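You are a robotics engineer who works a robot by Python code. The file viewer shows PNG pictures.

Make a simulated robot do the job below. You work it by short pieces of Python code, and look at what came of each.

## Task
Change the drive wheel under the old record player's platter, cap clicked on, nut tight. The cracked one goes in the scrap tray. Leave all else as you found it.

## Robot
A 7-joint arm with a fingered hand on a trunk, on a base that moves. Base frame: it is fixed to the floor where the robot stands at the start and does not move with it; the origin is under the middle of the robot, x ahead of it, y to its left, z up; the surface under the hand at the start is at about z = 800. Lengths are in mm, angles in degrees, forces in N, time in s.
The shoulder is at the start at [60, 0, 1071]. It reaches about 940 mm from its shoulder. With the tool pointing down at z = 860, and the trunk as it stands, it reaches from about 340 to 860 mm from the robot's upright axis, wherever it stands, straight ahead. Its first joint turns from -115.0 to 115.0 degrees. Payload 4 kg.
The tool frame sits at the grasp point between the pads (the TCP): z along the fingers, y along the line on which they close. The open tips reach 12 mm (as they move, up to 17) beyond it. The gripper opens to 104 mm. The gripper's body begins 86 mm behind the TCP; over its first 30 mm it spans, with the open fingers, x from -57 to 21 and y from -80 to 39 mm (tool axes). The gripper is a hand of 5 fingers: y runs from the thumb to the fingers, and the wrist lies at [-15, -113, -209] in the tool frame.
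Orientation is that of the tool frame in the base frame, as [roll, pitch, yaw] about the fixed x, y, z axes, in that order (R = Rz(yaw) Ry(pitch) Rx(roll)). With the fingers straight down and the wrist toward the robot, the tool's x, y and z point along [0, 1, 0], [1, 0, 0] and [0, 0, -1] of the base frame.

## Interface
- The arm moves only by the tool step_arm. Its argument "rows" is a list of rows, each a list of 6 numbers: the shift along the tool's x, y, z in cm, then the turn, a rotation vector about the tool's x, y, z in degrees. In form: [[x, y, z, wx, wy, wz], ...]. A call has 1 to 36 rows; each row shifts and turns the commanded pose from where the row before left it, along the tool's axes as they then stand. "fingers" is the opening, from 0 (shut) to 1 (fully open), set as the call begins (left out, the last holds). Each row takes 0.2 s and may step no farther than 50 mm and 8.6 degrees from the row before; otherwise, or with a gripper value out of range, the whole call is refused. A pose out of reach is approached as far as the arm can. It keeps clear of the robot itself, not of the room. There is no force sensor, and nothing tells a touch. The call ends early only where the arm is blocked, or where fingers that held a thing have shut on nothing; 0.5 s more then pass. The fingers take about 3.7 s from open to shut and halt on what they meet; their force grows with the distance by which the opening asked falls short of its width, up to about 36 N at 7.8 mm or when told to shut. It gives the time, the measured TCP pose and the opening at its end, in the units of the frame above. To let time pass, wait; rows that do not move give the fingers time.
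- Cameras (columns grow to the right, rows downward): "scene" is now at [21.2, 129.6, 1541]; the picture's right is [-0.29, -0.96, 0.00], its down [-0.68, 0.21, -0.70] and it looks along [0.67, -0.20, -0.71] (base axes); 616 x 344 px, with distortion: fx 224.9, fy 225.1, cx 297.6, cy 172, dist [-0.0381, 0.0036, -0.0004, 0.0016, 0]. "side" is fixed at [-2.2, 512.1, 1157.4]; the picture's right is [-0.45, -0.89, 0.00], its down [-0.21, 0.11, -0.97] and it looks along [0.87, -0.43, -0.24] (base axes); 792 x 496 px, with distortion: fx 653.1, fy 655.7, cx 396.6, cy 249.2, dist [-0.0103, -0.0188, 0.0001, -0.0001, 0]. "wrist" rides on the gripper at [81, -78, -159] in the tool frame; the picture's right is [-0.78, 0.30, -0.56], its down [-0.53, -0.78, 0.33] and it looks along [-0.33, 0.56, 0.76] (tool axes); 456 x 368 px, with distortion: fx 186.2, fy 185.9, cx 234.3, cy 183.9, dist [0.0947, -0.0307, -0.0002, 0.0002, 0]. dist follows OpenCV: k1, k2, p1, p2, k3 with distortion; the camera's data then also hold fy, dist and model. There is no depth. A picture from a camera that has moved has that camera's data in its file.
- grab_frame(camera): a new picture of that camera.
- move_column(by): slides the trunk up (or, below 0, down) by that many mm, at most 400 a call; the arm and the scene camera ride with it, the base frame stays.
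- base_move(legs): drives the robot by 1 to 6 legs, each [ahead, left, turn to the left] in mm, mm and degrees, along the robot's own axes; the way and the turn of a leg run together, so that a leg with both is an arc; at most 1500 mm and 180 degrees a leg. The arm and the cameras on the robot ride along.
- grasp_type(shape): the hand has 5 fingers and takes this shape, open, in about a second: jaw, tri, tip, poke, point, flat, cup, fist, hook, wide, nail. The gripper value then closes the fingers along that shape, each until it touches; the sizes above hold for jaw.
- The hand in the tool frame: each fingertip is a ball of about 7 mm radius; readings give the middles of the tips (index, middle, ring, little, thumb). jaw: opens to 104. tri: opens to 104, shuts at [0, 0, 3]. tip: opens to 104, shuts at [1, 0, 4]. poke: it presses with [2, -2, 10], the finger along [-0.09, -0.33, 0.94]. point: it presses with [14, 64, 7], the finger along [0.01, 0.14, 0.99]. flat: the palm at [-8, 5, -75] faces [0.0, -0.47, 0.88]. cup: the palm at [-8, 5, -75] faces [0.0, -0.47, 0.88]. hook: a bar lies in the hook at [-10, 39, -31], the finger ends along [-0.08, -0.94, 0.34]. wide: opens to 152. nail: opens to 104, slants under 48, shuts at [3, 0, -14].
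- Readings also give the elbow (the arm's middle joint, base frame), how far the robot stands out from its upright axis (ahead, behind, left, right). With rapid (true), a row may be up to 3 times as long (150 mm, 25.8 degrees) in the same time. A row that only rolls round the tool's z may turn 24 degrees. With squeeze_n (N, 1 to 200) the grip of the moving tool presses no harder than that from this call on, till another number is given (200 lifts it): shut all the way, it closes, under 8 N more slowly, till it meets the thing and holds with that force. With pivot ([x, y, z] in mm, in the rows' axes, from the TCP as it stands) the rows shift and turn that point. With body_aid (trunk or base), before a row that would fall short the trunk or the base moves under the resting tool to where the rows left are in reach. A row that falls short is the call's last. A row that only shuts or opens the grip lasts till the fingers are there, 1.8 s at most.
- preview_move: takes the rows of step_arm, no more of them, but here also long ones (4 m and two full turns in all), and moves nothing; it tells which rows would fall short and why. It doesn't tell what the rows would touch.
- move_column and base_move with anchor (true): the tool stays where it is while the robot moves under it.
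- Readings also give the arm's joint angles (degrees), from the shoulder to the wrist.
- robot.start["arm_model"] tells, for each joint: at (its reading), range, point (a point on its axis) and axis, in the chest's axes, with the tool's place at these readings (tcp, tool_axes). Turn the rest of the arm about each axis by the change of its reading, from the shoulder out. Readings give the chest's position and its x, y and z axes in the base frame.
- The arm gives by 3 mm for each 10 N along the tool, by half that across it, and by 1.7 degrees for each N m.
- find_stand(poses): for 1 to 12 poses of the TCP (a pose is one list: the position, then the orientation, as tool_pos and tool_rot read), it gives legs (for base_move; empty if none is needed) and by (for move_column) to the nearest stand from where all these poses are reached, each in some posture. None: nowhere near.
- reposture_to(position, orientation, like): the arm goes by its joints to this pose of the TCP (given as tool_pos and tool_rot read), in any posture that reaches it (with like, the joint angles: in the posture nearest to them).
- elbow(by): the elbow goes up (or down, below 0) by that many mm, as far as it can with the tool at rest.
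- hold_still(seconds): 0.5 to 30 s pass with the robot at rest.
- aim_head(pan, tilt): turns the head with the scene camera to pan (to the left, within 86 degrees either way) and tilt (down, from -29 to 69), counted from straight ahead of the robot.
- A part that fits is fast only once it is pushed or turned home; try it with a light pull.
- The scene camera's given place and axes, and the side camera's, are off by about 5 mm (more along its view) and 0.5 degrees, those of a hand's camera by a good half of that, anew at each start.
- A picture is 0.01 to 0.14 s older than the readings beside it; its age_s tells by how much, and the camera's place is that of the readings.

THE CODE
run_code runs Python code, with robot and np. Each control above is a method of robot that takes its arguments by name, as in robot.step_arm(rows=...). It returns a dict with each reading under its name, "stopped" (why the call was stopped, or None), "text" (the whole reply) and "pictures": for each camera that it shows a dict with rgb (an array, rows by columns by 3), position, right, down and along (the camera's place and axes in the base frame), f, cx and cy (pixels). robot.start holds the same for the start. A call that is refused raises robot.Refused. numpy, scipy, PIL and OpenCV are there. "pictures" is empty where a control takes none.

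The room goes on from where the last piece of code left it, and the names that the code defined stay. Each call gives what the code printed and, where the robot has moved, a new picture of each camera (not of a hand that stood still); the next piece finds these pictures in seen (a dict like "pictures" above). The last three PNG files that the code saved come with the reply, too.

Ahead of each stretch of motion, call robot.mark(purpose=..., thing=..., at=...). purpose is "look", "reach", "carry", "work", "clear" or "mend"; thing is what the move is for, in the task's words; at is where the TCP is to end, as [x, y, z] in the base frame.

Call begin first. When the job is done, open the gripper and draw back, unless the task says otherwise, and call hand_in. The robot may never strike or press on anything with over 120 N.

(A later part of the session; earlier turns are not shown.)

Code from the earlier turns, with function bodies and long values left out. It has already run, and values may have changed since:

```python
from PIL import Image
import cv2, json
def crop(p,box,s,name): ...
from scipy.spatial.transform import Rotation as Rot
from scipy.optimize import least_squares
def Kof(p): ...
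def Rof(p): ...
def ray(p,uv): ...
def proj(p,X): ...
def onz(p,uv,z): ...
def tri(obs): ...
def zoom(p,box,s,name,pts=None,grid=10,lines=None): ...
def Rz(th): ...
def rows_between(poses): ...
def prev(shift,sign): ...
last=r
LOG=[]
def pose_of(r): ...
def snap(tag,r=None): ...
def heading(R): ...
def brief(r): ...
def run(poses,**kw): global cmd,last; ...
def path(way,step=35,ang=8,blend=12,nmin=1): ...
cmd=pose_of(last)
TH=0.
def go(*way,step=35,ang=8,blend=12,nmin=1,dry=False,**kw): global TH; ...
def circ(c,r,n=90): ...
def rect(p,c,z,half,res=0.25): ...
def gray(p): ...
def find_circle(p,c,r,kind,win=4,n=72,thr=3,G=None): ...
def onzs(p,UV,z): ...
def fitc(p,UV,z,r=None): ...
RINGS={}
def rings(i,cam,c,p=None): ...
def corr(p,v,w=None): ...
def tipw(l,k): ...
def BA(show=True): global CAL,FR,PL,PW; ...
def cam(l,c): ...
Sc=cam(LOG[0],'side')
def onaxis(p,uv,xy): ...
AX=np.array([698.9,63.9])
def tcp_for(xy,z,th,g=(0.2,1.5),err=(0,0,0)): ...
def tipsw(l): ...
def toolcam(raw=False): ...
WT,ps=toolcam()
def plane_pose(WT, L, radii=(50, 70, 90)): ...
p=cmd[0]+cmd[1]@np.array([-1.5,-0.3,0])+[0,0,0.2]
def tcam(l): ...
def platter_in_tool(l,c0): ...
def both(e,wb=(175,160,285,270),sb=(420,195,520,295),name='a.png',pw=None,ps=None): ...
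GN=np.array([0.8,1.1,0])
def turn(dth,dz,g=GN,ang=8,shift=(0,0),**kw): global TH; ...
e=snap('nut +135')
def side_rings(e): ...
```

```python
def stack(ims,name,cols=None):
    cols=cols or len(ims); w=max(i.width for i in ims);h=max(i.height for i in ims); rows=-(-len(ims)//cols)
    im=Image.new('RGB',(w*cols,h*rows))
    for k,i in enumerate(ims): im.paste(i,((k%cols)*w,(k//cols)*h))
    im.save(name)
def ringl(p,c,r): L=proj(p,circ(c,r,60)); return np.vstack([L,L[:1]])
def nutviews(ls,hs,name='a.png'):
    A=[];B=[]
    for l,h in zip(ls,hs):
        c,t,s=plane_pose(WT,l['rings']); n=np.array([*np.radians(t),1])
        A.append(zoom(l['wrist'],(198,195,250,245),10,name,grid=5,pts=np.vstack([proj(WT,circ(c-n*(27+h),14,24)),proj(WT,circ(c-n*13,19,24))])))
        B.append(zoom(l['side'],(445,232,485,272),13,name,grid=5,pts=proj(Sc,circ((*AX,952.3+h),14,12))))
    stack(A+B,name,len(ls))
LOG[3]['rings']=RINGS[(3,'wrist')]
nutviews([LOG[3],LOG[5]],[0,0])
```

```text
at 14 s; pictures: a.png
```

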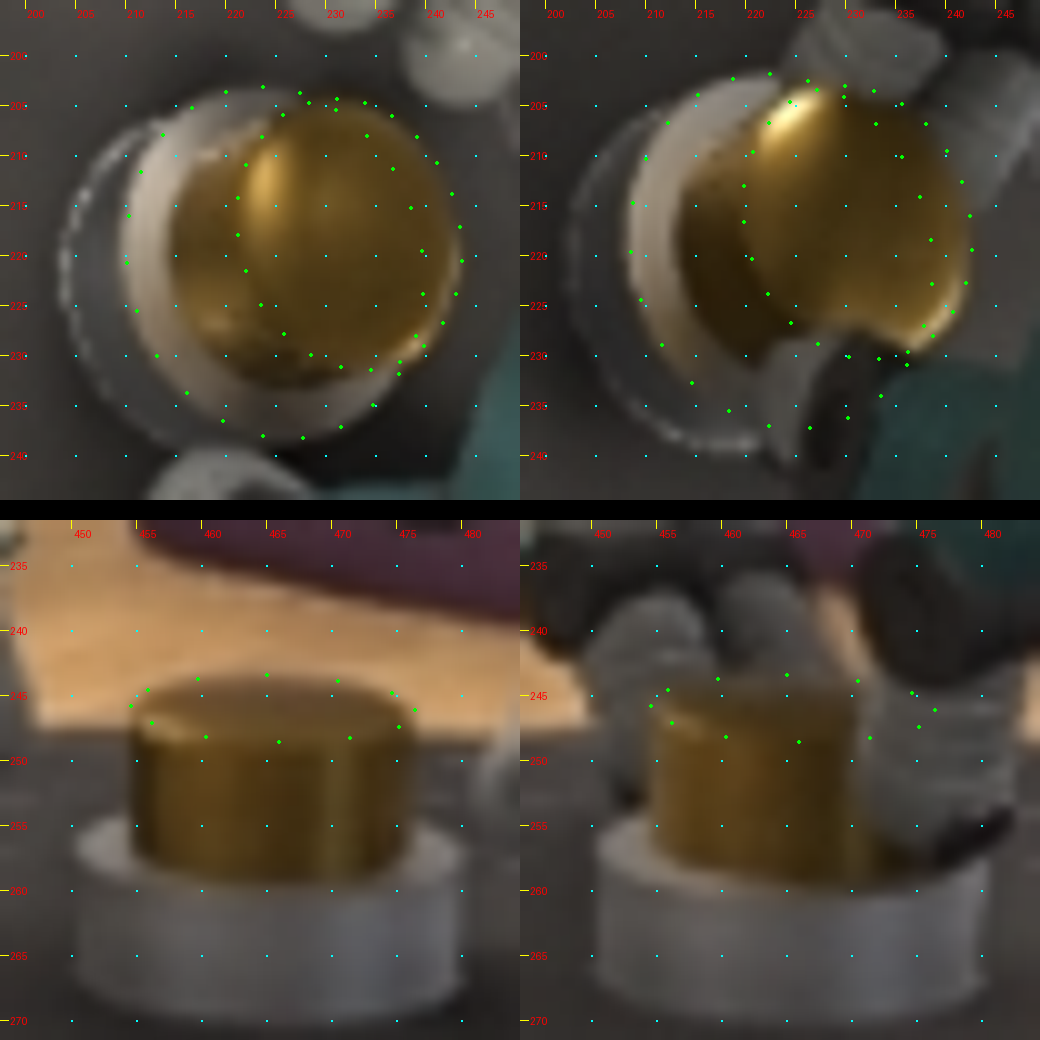

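```python
robot.mark(purpose="work",thing="nut",at=[701,64,952])
turn(160,0.5,squeeze_n=16)
e=snap('nut +295'); platter_in_tool(e,(0,1,26)); print(side_rings(e)); nutviews([LOG[3],e],[0,0])
```

```text
t 19.3 pos [700.4  65.4 951.5] rot [179.6, 0.4, -109.7] th 160.3 w 20.1 stop None 
  err [-2.27  1.19 -0.3 ] [0.51 0.24 0.3 ] tips [[9.1, 17.6, 4.8], [-8.9, 15.1, 3.0], [0.0, -16.9, 2.0]] 
  q [18.4, 71.9, 67.6, 46.8, -34.1, 113.0, -131.3] chest [119.0, 1.9, 1070.4]
platter in tool [ 2.61  0.81 25.  ] tilt [ 0.3  -0.49] rms 0.14 [49, 54, 57] in cmd frame [701.01  62.03 926.8 ]
[699.43  63.54]
at 19 s; pictures: scene, wrist, side, a.png
```

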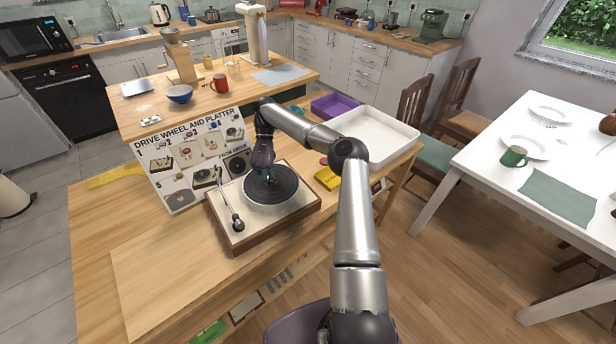

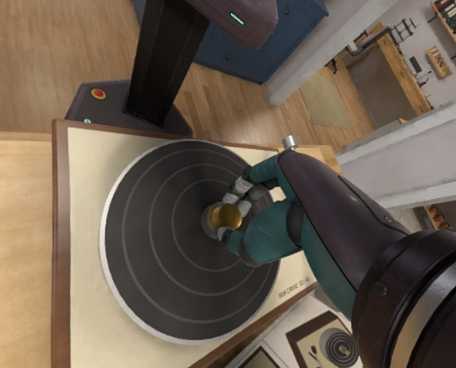

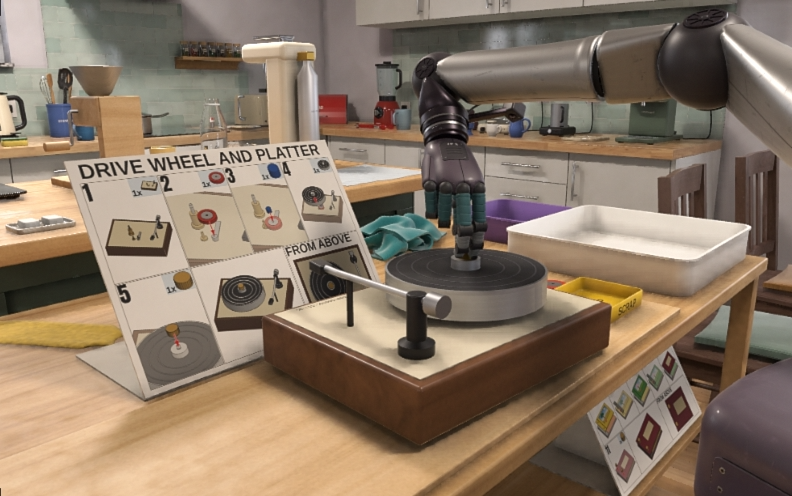

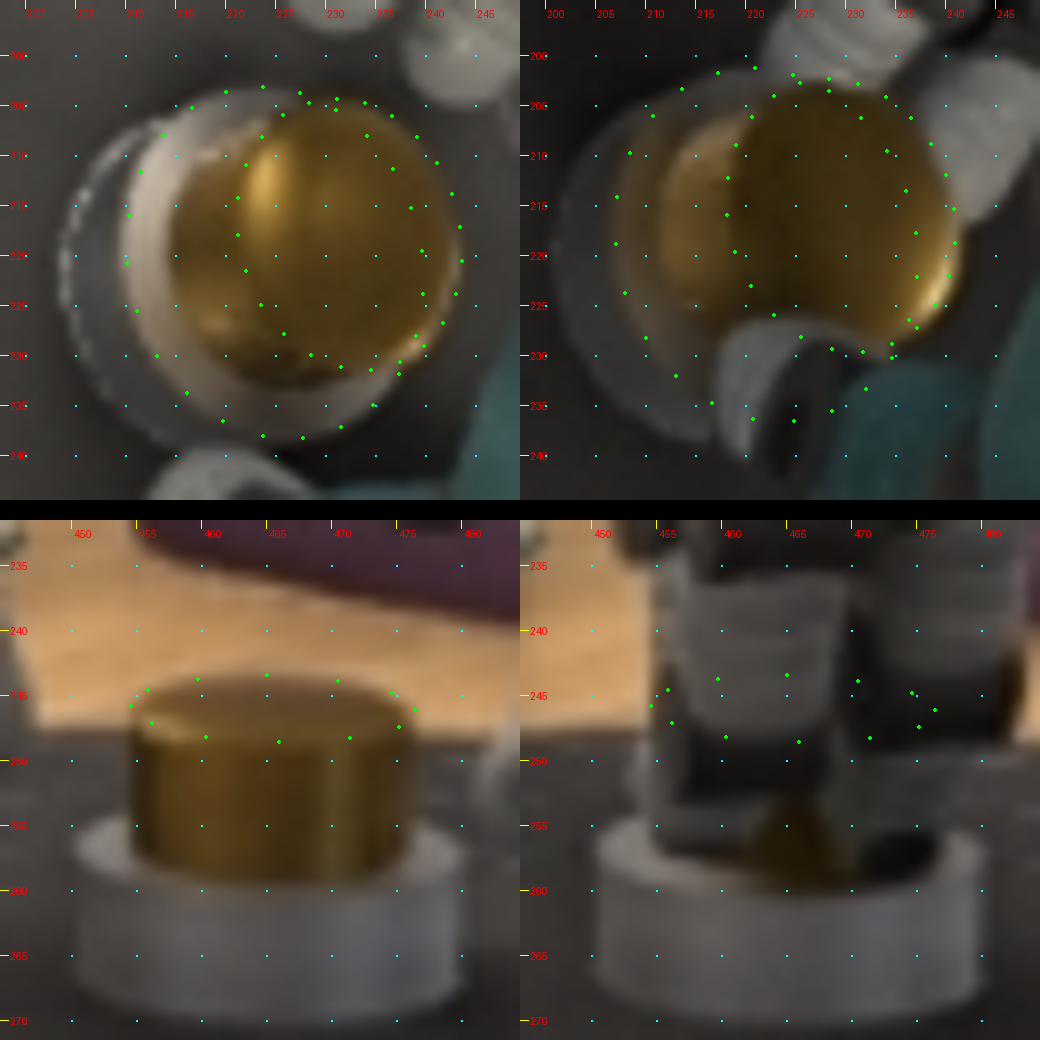

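```python
p=cmd[0]+cmd[1]@np.array([1.2,0,0])+[0,0,3]
robot.mark(purpose="work",thing="nut",at=[float(v) for v in p])
run([((p+cmd[0])/2,cmd[1]),(p,cmd[1])])
e=snap('nut pull'); platter_in_tool(e,(1,1,28)); print(side_rings(e)); nutviews([LOG[-2],e],[0,0])
```

```text
t 20.2 pos [700.   65.  951.9] rot [179.6, 0.4, -109.6] th 160.4 w 20.1 stop None 
  err [-2.26  1.92 -2.9 ] [0.51 0.24 0.4 ] tips [[9.1, 17.6, 4.8], [-8.9, 15.1, 3.0], [0.0, -16.9, 2.0]] 
  q [18.8, 72.0, 68.4, 47.3, -34.7, 113.1, -131.0] chest [119.8, 1.4, 1071.1]
platter in tool [ 2.16  0.47 25.28] tilt [ 0.2 -0.5] rms 0.12 [50, 53, 56] in cmd frame [701.07  61.21 929.52]
[699.37  63.54]
at 20 s; pictures: scene, wrist, side, a.png
```

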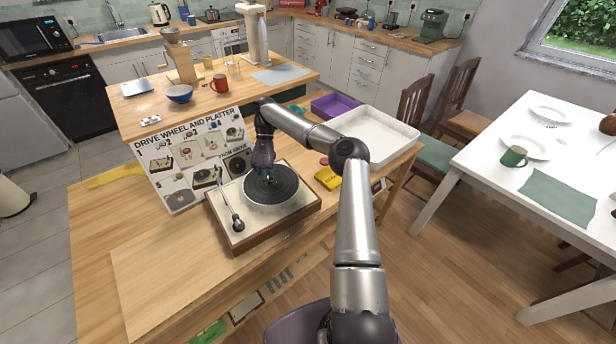

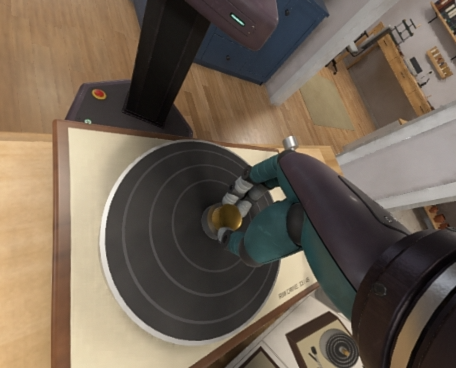

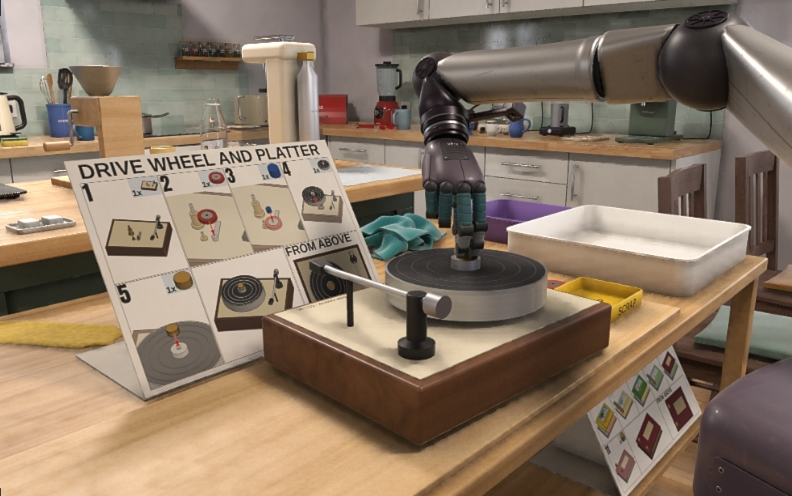

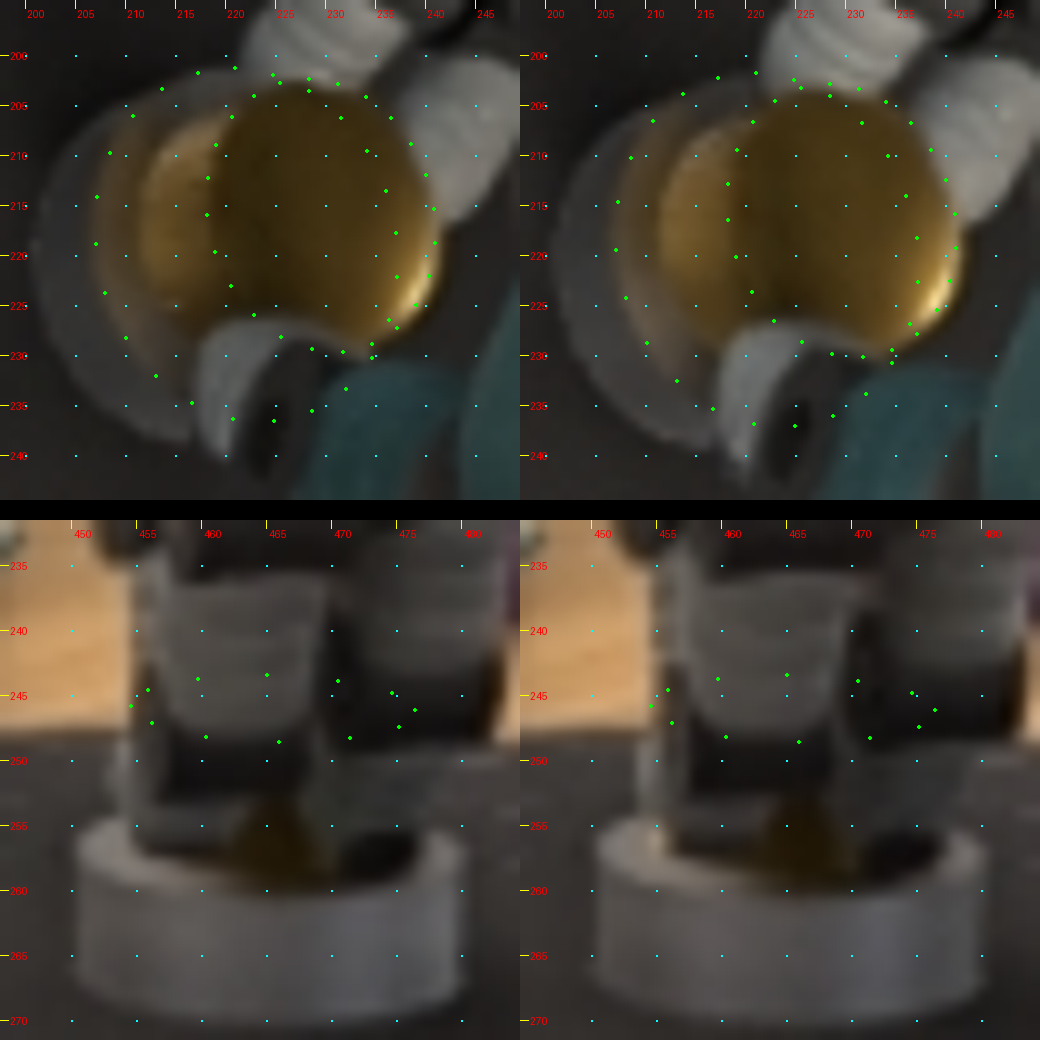

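```python
def rollposes(p,th0,dth,ang=18):
    n=int(np.ceil(abs(dth)/ang+1)); v=np.ones(n); v[0]=v[-1]=.5; t=np.cumsum(v)/v.sum()
    return [(p,Rz(th0+dth*s)) for s in t]
AXC=np.array([700.9,63.9])
t=tcp_for(AXC,950.8,-140,g=GN)
robot.mark(purpose="reach",thing="nut",at=[701,65,951])
ps=[cmd]+rollposes(cmd[0],TH,-135-TH)+[(np.array(t[:3]),Rz(-140))]
def rows_between(poses):
    rows=[]
    for (p0,R0),(p1,R1) in zip(poses[:-1],poses[1:]):
        d=R0.T@(np.array(p1)-np.array(p0))/10; w=Rot.from_matrix(R0.T@R1).as_rotvec(degrees=True)
        rows.append([round(float(v),6)+0. for v in (*d,*w)])
    return rows
print(robot.preview_move(rows=rows_between([cmd]+ps))['text'][:200])
run(ps,fingers=0.4); TH=-140
e=snap('rewound'); platter_in_tool(e,(1,1,26)); print(side_rings(e)); nutviews([LOG[3],e],[0,0])
```

```text
every row is in reach
fingertips at the last pose, as now bent (base frame): [[691.0, 47.0, 946.0], [682.0, 62.0, 947.0], [686.0, 87.0, 1016.0], [679.0, 97.0, 1021.0], [712.0, 76.0, 948.0]]
t 25.9 pos [700.2  64.6 951.5] rot [179.6, -0.5, -49.9] th -139.9 w 41.8 stop None 
  err [-1.03 -0.62  0.7 ] [-0.64 -0.02  0.1 ] tips [[8.9, 27.8, 3.7], [-9.0, 28.0, 4.9], [0.4, -28.4, 3.1]] 
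  q [-27.2, 57.3, -29.7, 54.5, 3.2, 103.4, 143.2] chest [118.8, 0.1, 1070.5]
platter in tool [ 0.73  0.42 25.51] tilt [-0.42 -0.37] rms 0.14 [49, 52, 56] in cmd frame [701.37  64.39 925.29]
[699.44  63.46]
at 26 s; pictures: scene, wrist, side, a.png
```

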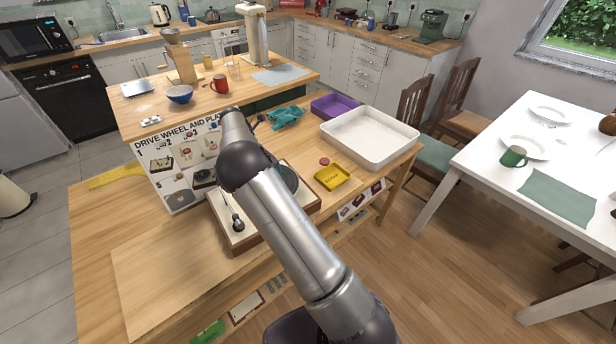

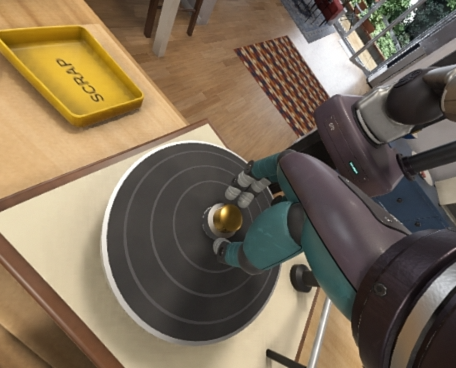

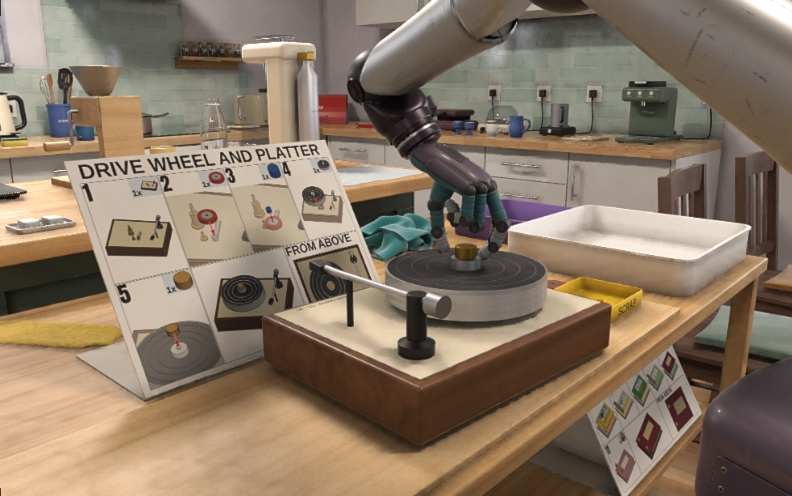

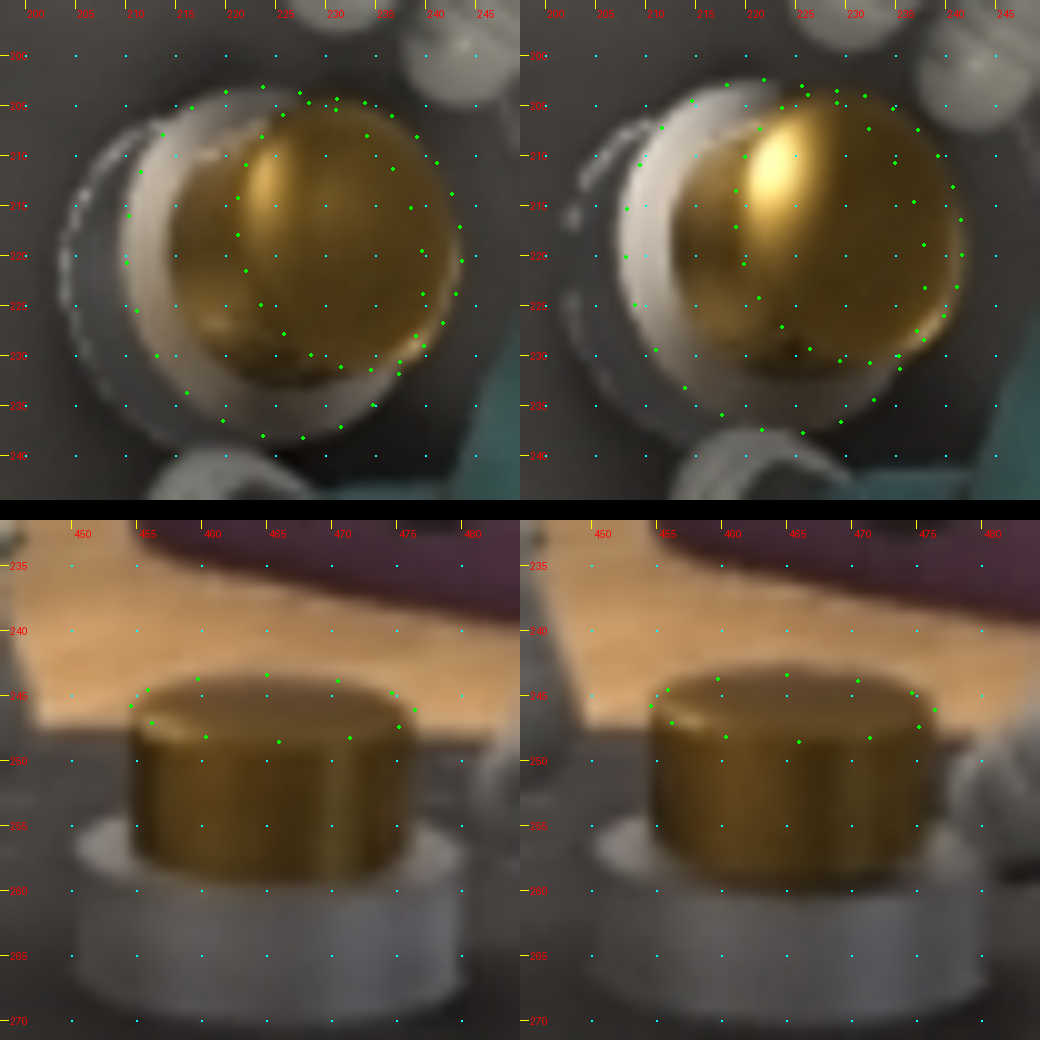

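```python
robot.mark(purpose="work",thing="nut",at=[702,63,956])
p=cmd[0]+[0,0,1.2]
run([(p,cmd[1])]*3,fingers=0.0,squeeze_n=16)
GN=np.array([0.7,0.6,0])
turn(290,4.5,g=GN,ang=8.4,shift=(-0.3,-1.2))
e=snap('nut +585'); platter_in_tool(e,(1,1,28)); print(side_rings(e)); nutviews([LOG[3],e],[0,2.4])
```

```text
t 27.0 pos [699.1  65.  953.1] rot [179.6, -0.5, -49.9] th -139.9 w 22.3 stop None 
  err [-2.13 -0.22  1.1 ] [-0.64 -0.02  0.1 ] tips [[8.9, 19.0, 3.9], [-9.7, 19.9, 3.7], [-0.1, -19.0, 3.2]] 
  q [-27.1, 57.4, -29.7, 54.1, 3.2, 103.6, 143.1] chest [118.8, -0.0, 1070.5]
t 34.8 pos [699.9  64.  953. ] rot [179.8, -0.1, -119.8] th 150.2 w 19.0 stop None 
  err [-1.89  0.6  -3.5 ] [0.01 0.22 0.2 ] tips [[8.9, 15.0, 4.0], [-8.5, 16.6, 4.0], [1.0, -17.7, 2.3]] 
  q [22.6, 73.5, 74.2, 50.0, -35.8, 109.5, -120.0] chest [119.3, 0.4, 1069.8]
platter in tool [ 0.31  0.3  27.63] tilt [-0.08 -0.25] rms 0.12 [51, 52, 58] in cmd frame [701.38  63.28 928.87]
[699.28  63.57]
at 35 s; pictures: scene, wrist, side, a.png
```

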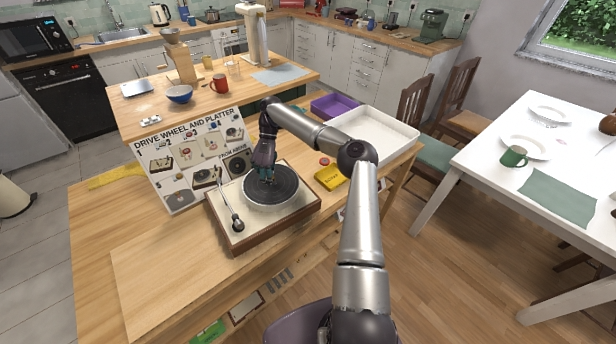

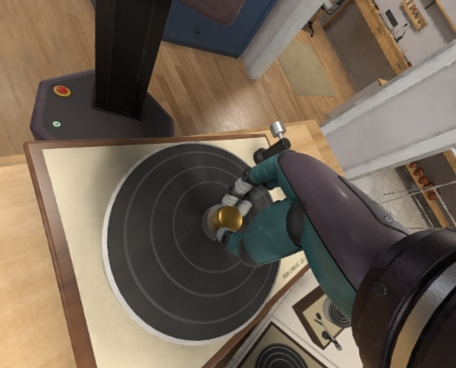

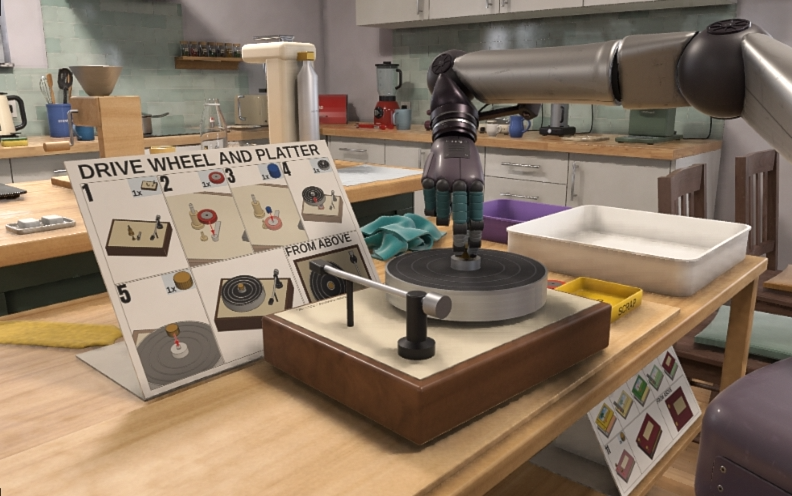

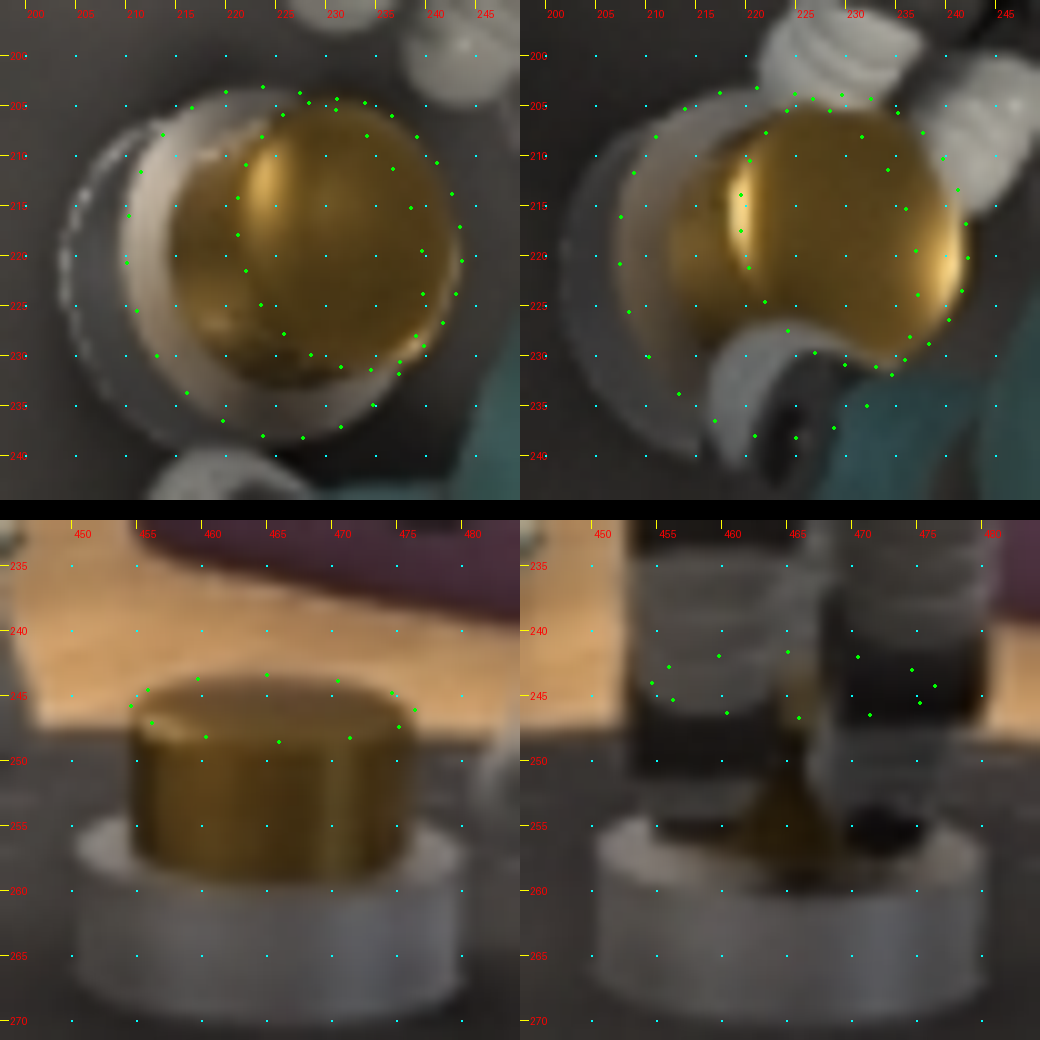

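```python
AXC=np.array([701.2,64.2])
t=tcp_for(AXC,953,-140,g=GN)
robot.mark(purpose="reach",thing="nut",at=[701,65,953])
ps=[cmd]+rollposes(cmd[0],TH,-135-TH)+[(np.array(t[:3]),Rz(-140))]
run(ps,fingers=0.4); TH=-140
e1=snap('rewound2'); c=platter_in_tool(e1,(1,1,28))
assert np.linalg.norm(c[:2]-GN[:2])<1.5
robot.mark(purpose="work",thing="nut",at=[701,63,957])
run([cmd]*2,fingers=0.0,squeeze_n=16)
turn(170,4.5,g=GN,ang=8.4,shift=(-0.3,-0.4))
e=snap('nut +755'); platter_in_tool(e,(1,1,30)); print(side_rings(e)); nutviews([e1,e],[2.4,3.1])
```

```text
t 40.3 pos [699.3  64.3 950.8] rot [179.7, -0.2, -49.7] th -139.7 w 41.2 stop None 
  err [-1.91 -0.82 -2.2 ] [-0.35  0.1   0.3 ] tips [[7.9, 27.5, 3.5], [-7.5, 27.1, 3.9], [-0.2, -29.3, 2.6]] 
  q [-25.7, 56.8, -26.2, 54.3, 0.9, 103.4, 144.2] chest [119.0, 0.7, 1070.9]
platter in tool [ 0.36  0.89 25.62] tilt [-0.16 -0.37] rms 0.12 [47, 51, 56] in cmd frame [700.76  64.27 927.38]
t 42.2 pos [698.   64.1 951. ] rot [179.6, 0.0, -49.7] th -139.7 w 16.5 stop None 
  err [-3.21 -1.02 -2.  ] [-0.26  0.31  0.3 ] tips [[9.0, 15.6, 5.2], [-9.4, 13.9, 3.4], [-0.7, -18.5, 3.7]] 
  q [-25.6, 56.9, -26.1, 54.3, 0.9, 103.5, 144.2] chest [118.6, 0.5, 1070.9]
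t 47.2 pos [699.4  62.7 953. ] rot [180.0, 0.0, 120.2] th 30.2 w 17.4 stop None 
  err [-1.33 -0.19 -4.5 ] [ 0.  -0.   0.2] tips [[9.8, 16.5, 4.4], [-9.4, 13.9, 3.4], [-0.1, -18.0, 1.2]] 
  q [38.8, 36.3, 50.0, 102.2, -22.8, 20.3, -14.1] chest [118.9, 0.3, 1071.1]
platter in tool [ 0.91 -0.28 26.53] tilt [-0.04 -0.2 ] rms 0.14 [50, 52, 56] in cmd frame [700.04  63.55 930.97]
[699.33  63.57]
at 47 s; pictures: scene, wrist, side, a.png
```

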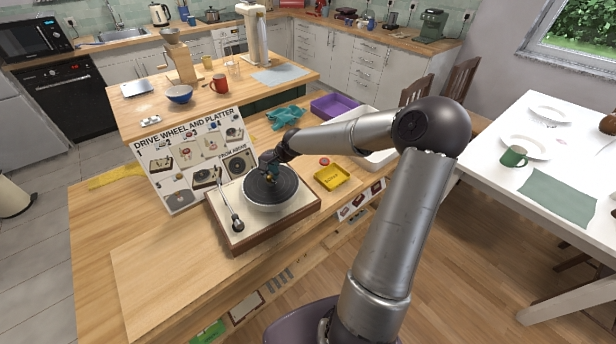

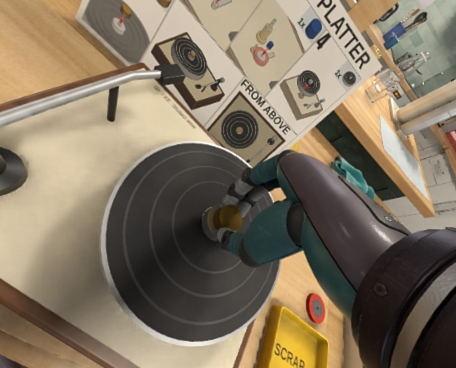

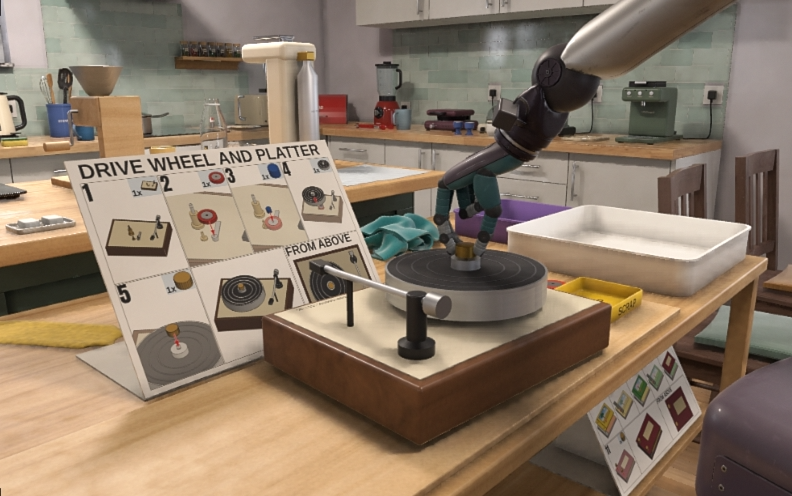

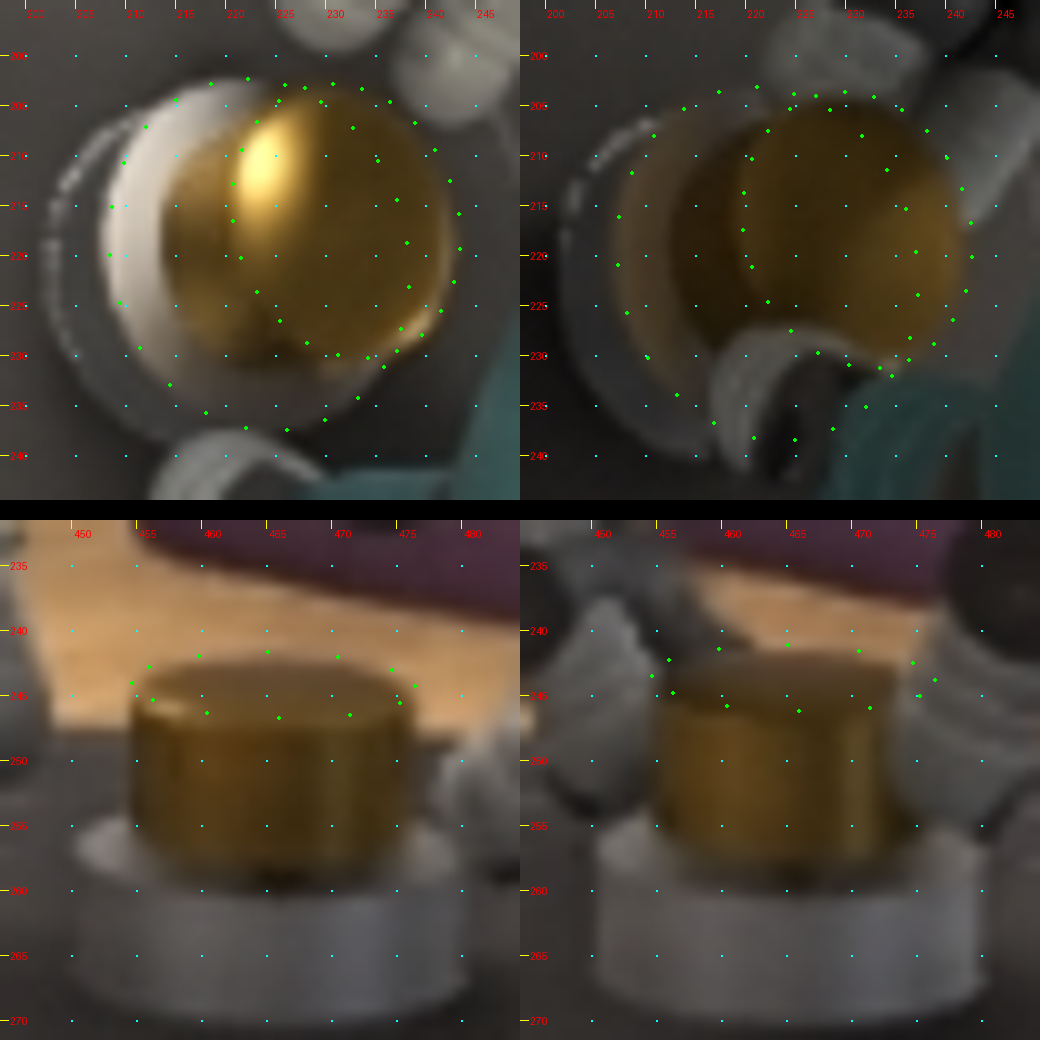

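```python
robot.mark(purpose="work",thing="nut",at=[701,63,958])
turn(135,0.6,g=GN,ang=8.4,shift=(0,-0.5))
e=snap('nut +890'); platter_in_tool(e,(1,1,29)); print(side_rings(e)); nutviews([LOG[-2],e],[2.6,3.1])
```

```text
t 51.5 pos [701.   65.2 953.5] rot [179.8, 0.0, -104.5] th 165.5 w 16.5 stop None 
  err [-0.66  1.38 -4.6 ] [0.05 0.19 0.5 ] tips [[8.8, 15.7, 5.1], [-9.4, 13.9, 3.4], [0.0, -17.9, 2.9]] 
  q [16.8, 70.8, 65.3, 46.5, -34.6, 114.7, -136.2] chest [118.6, 1.6, 1069.7]
platter in tool [ 1.18 -0.26 27.49] tilt [-0.02 -0.26] rms 0.10 [50, 53, 56] in cmd frame [701.61  62.61 930.61]
[699.31  63.56]
at 52 s; pictures: scene, wrist, side, a.png
```

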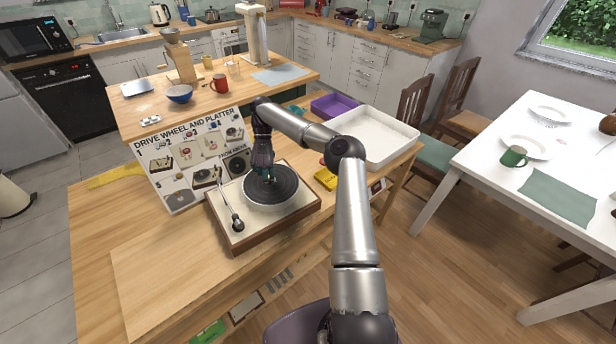

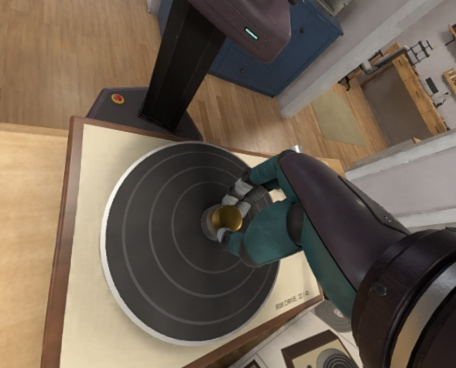

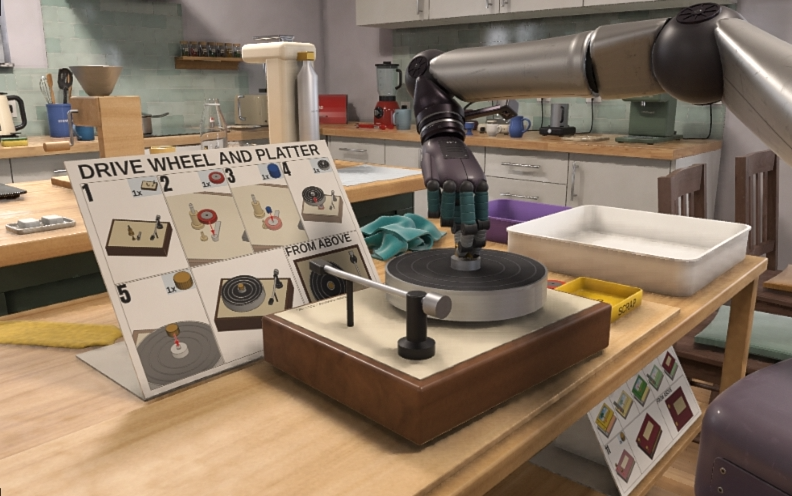

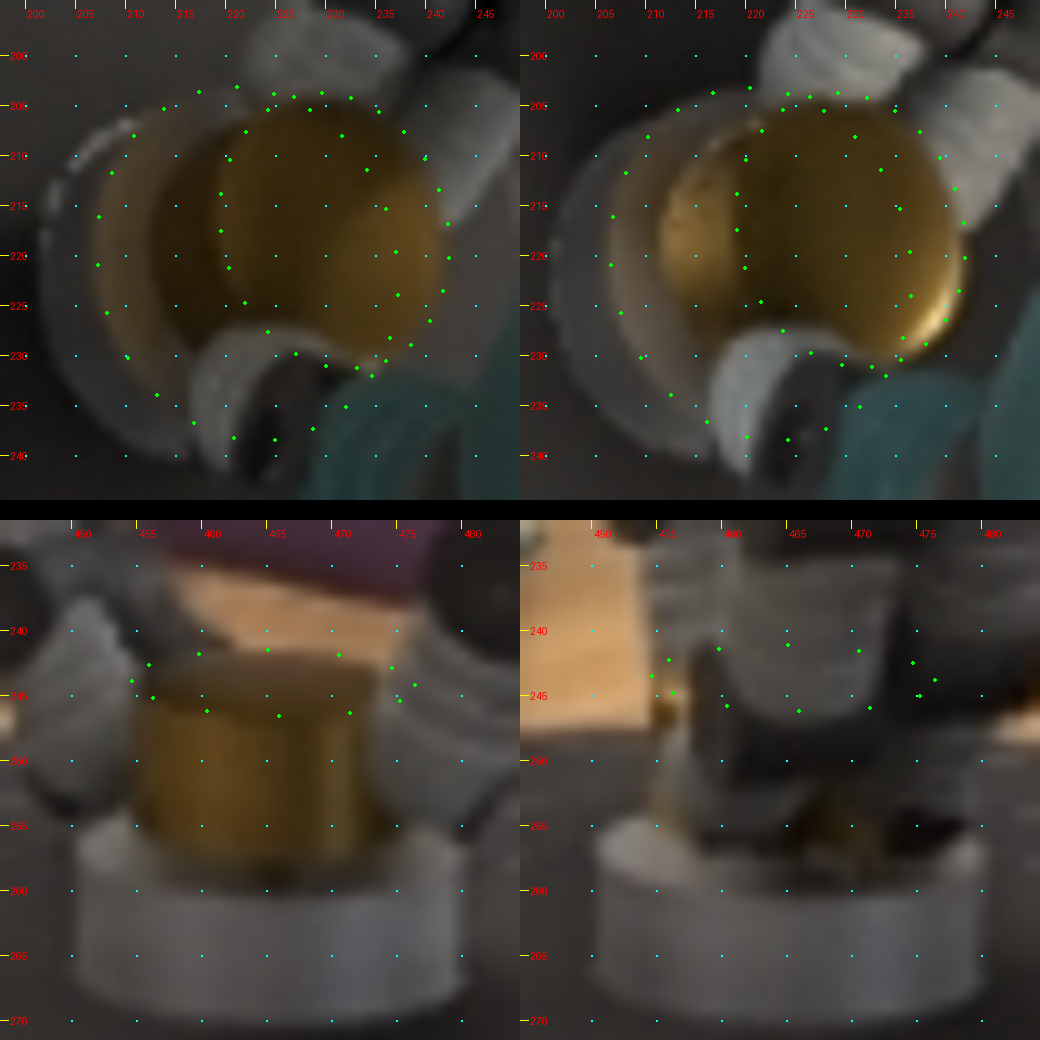

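```python
p=cmd[0]+[0,0,2.0]
robot.mark(purpose="work",thing="nut",at=[float(v) for v in p])
run([(p,cmd[1])])
e=snap('nut pull2'); platter_in_tool(e,(1,0,29)); print(side_rings(e)); print(last['text'])
```

```text
t 51.9 pos [701.   65.2 953.5] rot [179.9, 0.0, -104.4] th 165.6 w 16.5 stop None 
  err [-0.66  1.38 -6.6 ] [0.03 0.1  0.6 ] tips [[8.8, 15.7, 5.1], [-9.4, 13.9, 3.4], [0.0, -17.9, 2.9]] 
  q [16.8, 70.8, 65.3, 46.5, -34.6, 114.7, -136.3] chest [118.6, 1.7, 1069.7]
platter in tool [ 1.15 -0.19 27.56] tilt [-0.05 -0.21] rms 0.11 [50, 53, 57] in cmd frame [701.55  62.67 932.54]
[699.43  63.5 ]
time: 51.9
tool_pos: [701.0, 65.2, 953.5]
tool_rot: [179.9, 0.0, -104.4]
width: 16.5
shape: tri
fingertips: [[8.8, 15.7, 5.1], [-9.4, 13.9, 3.4], [-24.8, -4.9, -67.0], [-36.7, -6.3, -69.6], [0.0, -17.9, 2.9]]
joint angles: [16.8, 70.8, 65.3, 46.5, -34.6, 114.7, -136.3]
elbow: [492.0, -93.6, 1183.7]
joints allow a turn about the tool's z of: [340.0, -20.0]
trunk travel left (down, up): [-651.0, 339.0]
robot x, y, heading: [116.5, -0.5, 0.0]
stands out: [762.0, 276.0, 276.0, 276.0]
chest position: [118.6, 1.7, 1069.7]
chest axes: [[1.0, 0.0021, -0.0026], [-0.0021, 1.0, -0.0009], [0.0026, 0.0009, 1.0]]
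head pan, tilt: [-16.9, 45.4]
at 52 s; pictures: scene, wrist, side
```

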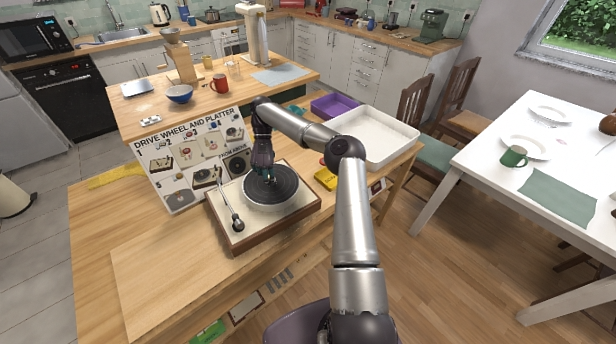

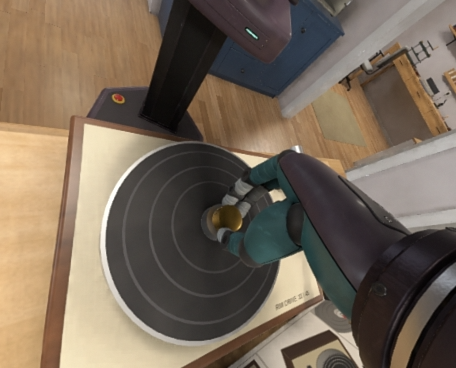

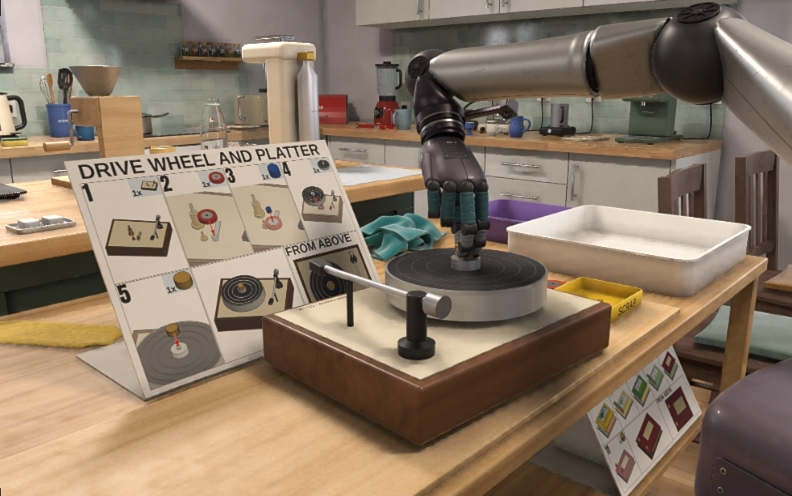

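```python
t=tcp_for(AXC,cmd[0][2]-2.5,-140,g=GN)
robot.mark(purpose="reach",thing="nut",at=[701,65,954])
ps=[cmd]+rollposes(cmd[0],TH,-135-TH)+[(np.array(t[:3]),Rz(-140))]
run(ps,fingers=0.4); TH=-140
e1=snap('rewound3'); c=platter_in_tool(e1,(1,1,28)); nutviews([e1],[3.1])
```

```text
t 57.5 pos [698.1  65.5 955.5] rot [179.8, -0.3, -49.4] th -139.4 w 43.0 stop None 
  err [-3.11  0.38 -2.1 ] [-0.36 -0.04  0.6 ] tips [[8.8, 28.3, 3.8], [-9.3, 28.4, 4.1], [-0.3, -29.3, 2.8]] 
  q [-27.4, 57.0, -30.0, 54.2, 3.3, 103.8, 142.6] chest [118.1, 0.9, 1069.5]
platter in tool [ 1.17  1.65 30.31] tilt [-0.29 -0.27] rms 0.13 [52, 50, 55] in cmd frame [700.7   63.17 927.29]
at 57 s; pictures: scene, wrist, side, a.png
```

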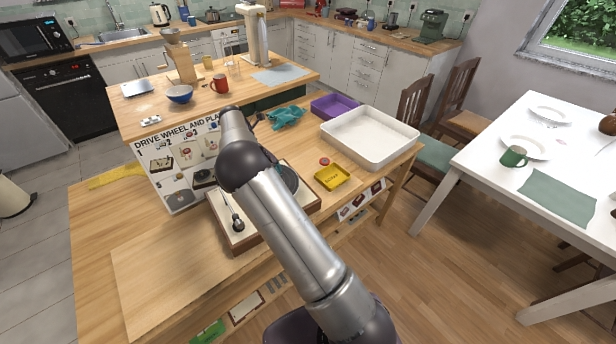

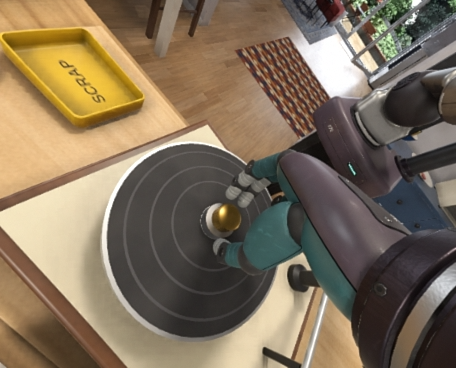

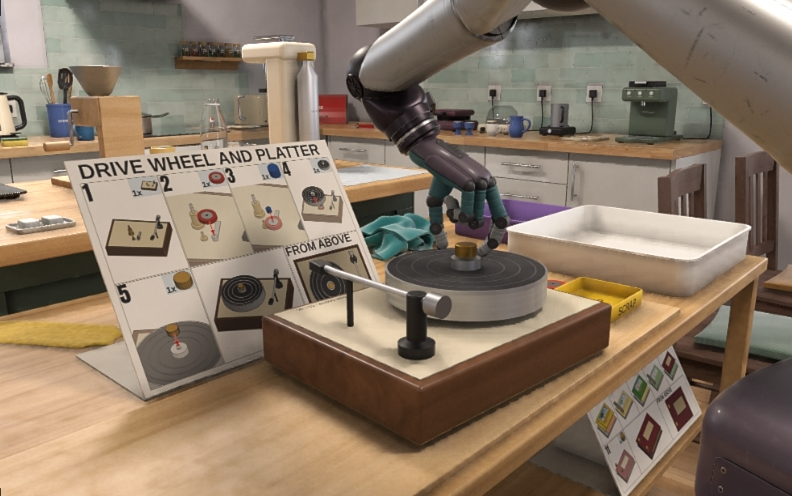

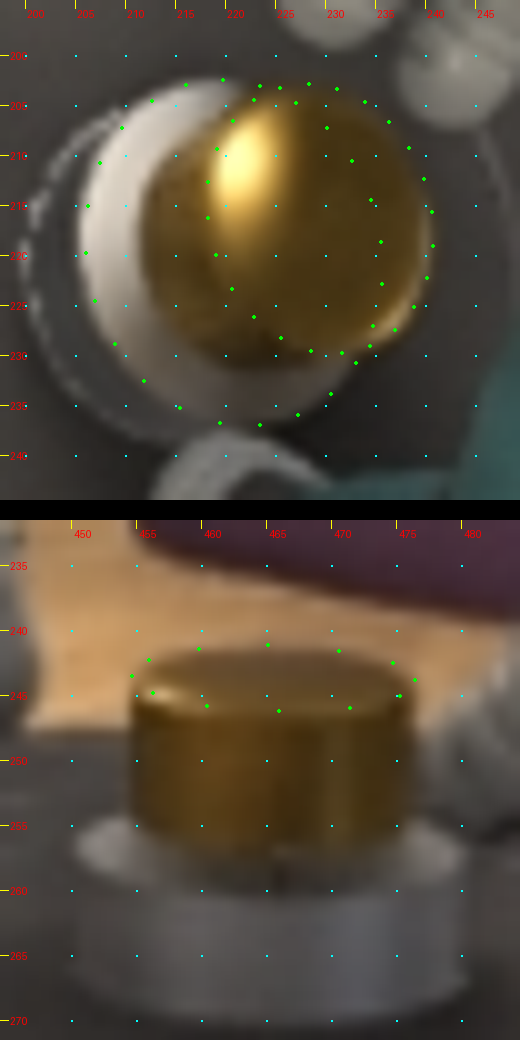

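```python
robot.mark(purpose="work",thing="nut",at=[700,63,959])
p=cmd[0]+cmd[1]@np.array([0.5,0.9,0])+[0,0,-2]
run([(p,cmd[1])]*4,fingers=0.0,squeeze_n=14)
turn(210,5,g=GN,ang=8.4,shift=(-0.3,0))
e=snap('nut +1100'); platter_in_tool(e,(1,1,31)); print(side_rings(e)); nutviews([e1,e],[2.9,3.7])
```

```text
t 58.8 pos [699.8  64.1 953.2] rot [179.8, -0.2, -49.5] th -139.5 w 22.3 stop None 
  err [-1.04 -0.06 -2.4 ] [-0.28  0.02  0.5 ] tips [[8.9, 18.9, 3.2], [-9.0, 17.6, 3.7], [0.4, -16.8, 1.8]] 
  q [-27.2, 57.3, -30.0, 54.2, 3.3, 103.7, 142.5] chest [117.8, 0.8, 1069.4]
t 65.3 pos [700.5  63.7 958.4] rot [179.9, 0.2, 160.1] th 70.1 w 20.0 stop None 
  err [-0.48  1.26 -2.2 ] [ 0.03 -0.22  0.1 ] tips [[8.8, 16.5, 3.9], [-9.1, 15.9, 4.1], [0.2, -16.6, 3.8]] 
  q [46.7, 56.9, 69.5, 87.0, -23.5, 49.4, -56.2] chest [119.2, -0.5, 1071.0]
platter in tool [-0.36  0.22 33.1 ] tilt [0.06 0.01] rms 0.13 [52, 53, 58] in cmd frame [701.4   62.52 927.5 ]
[699.36  63.54]
at 65 s; pictures: scene, wrist, side, a.png
```

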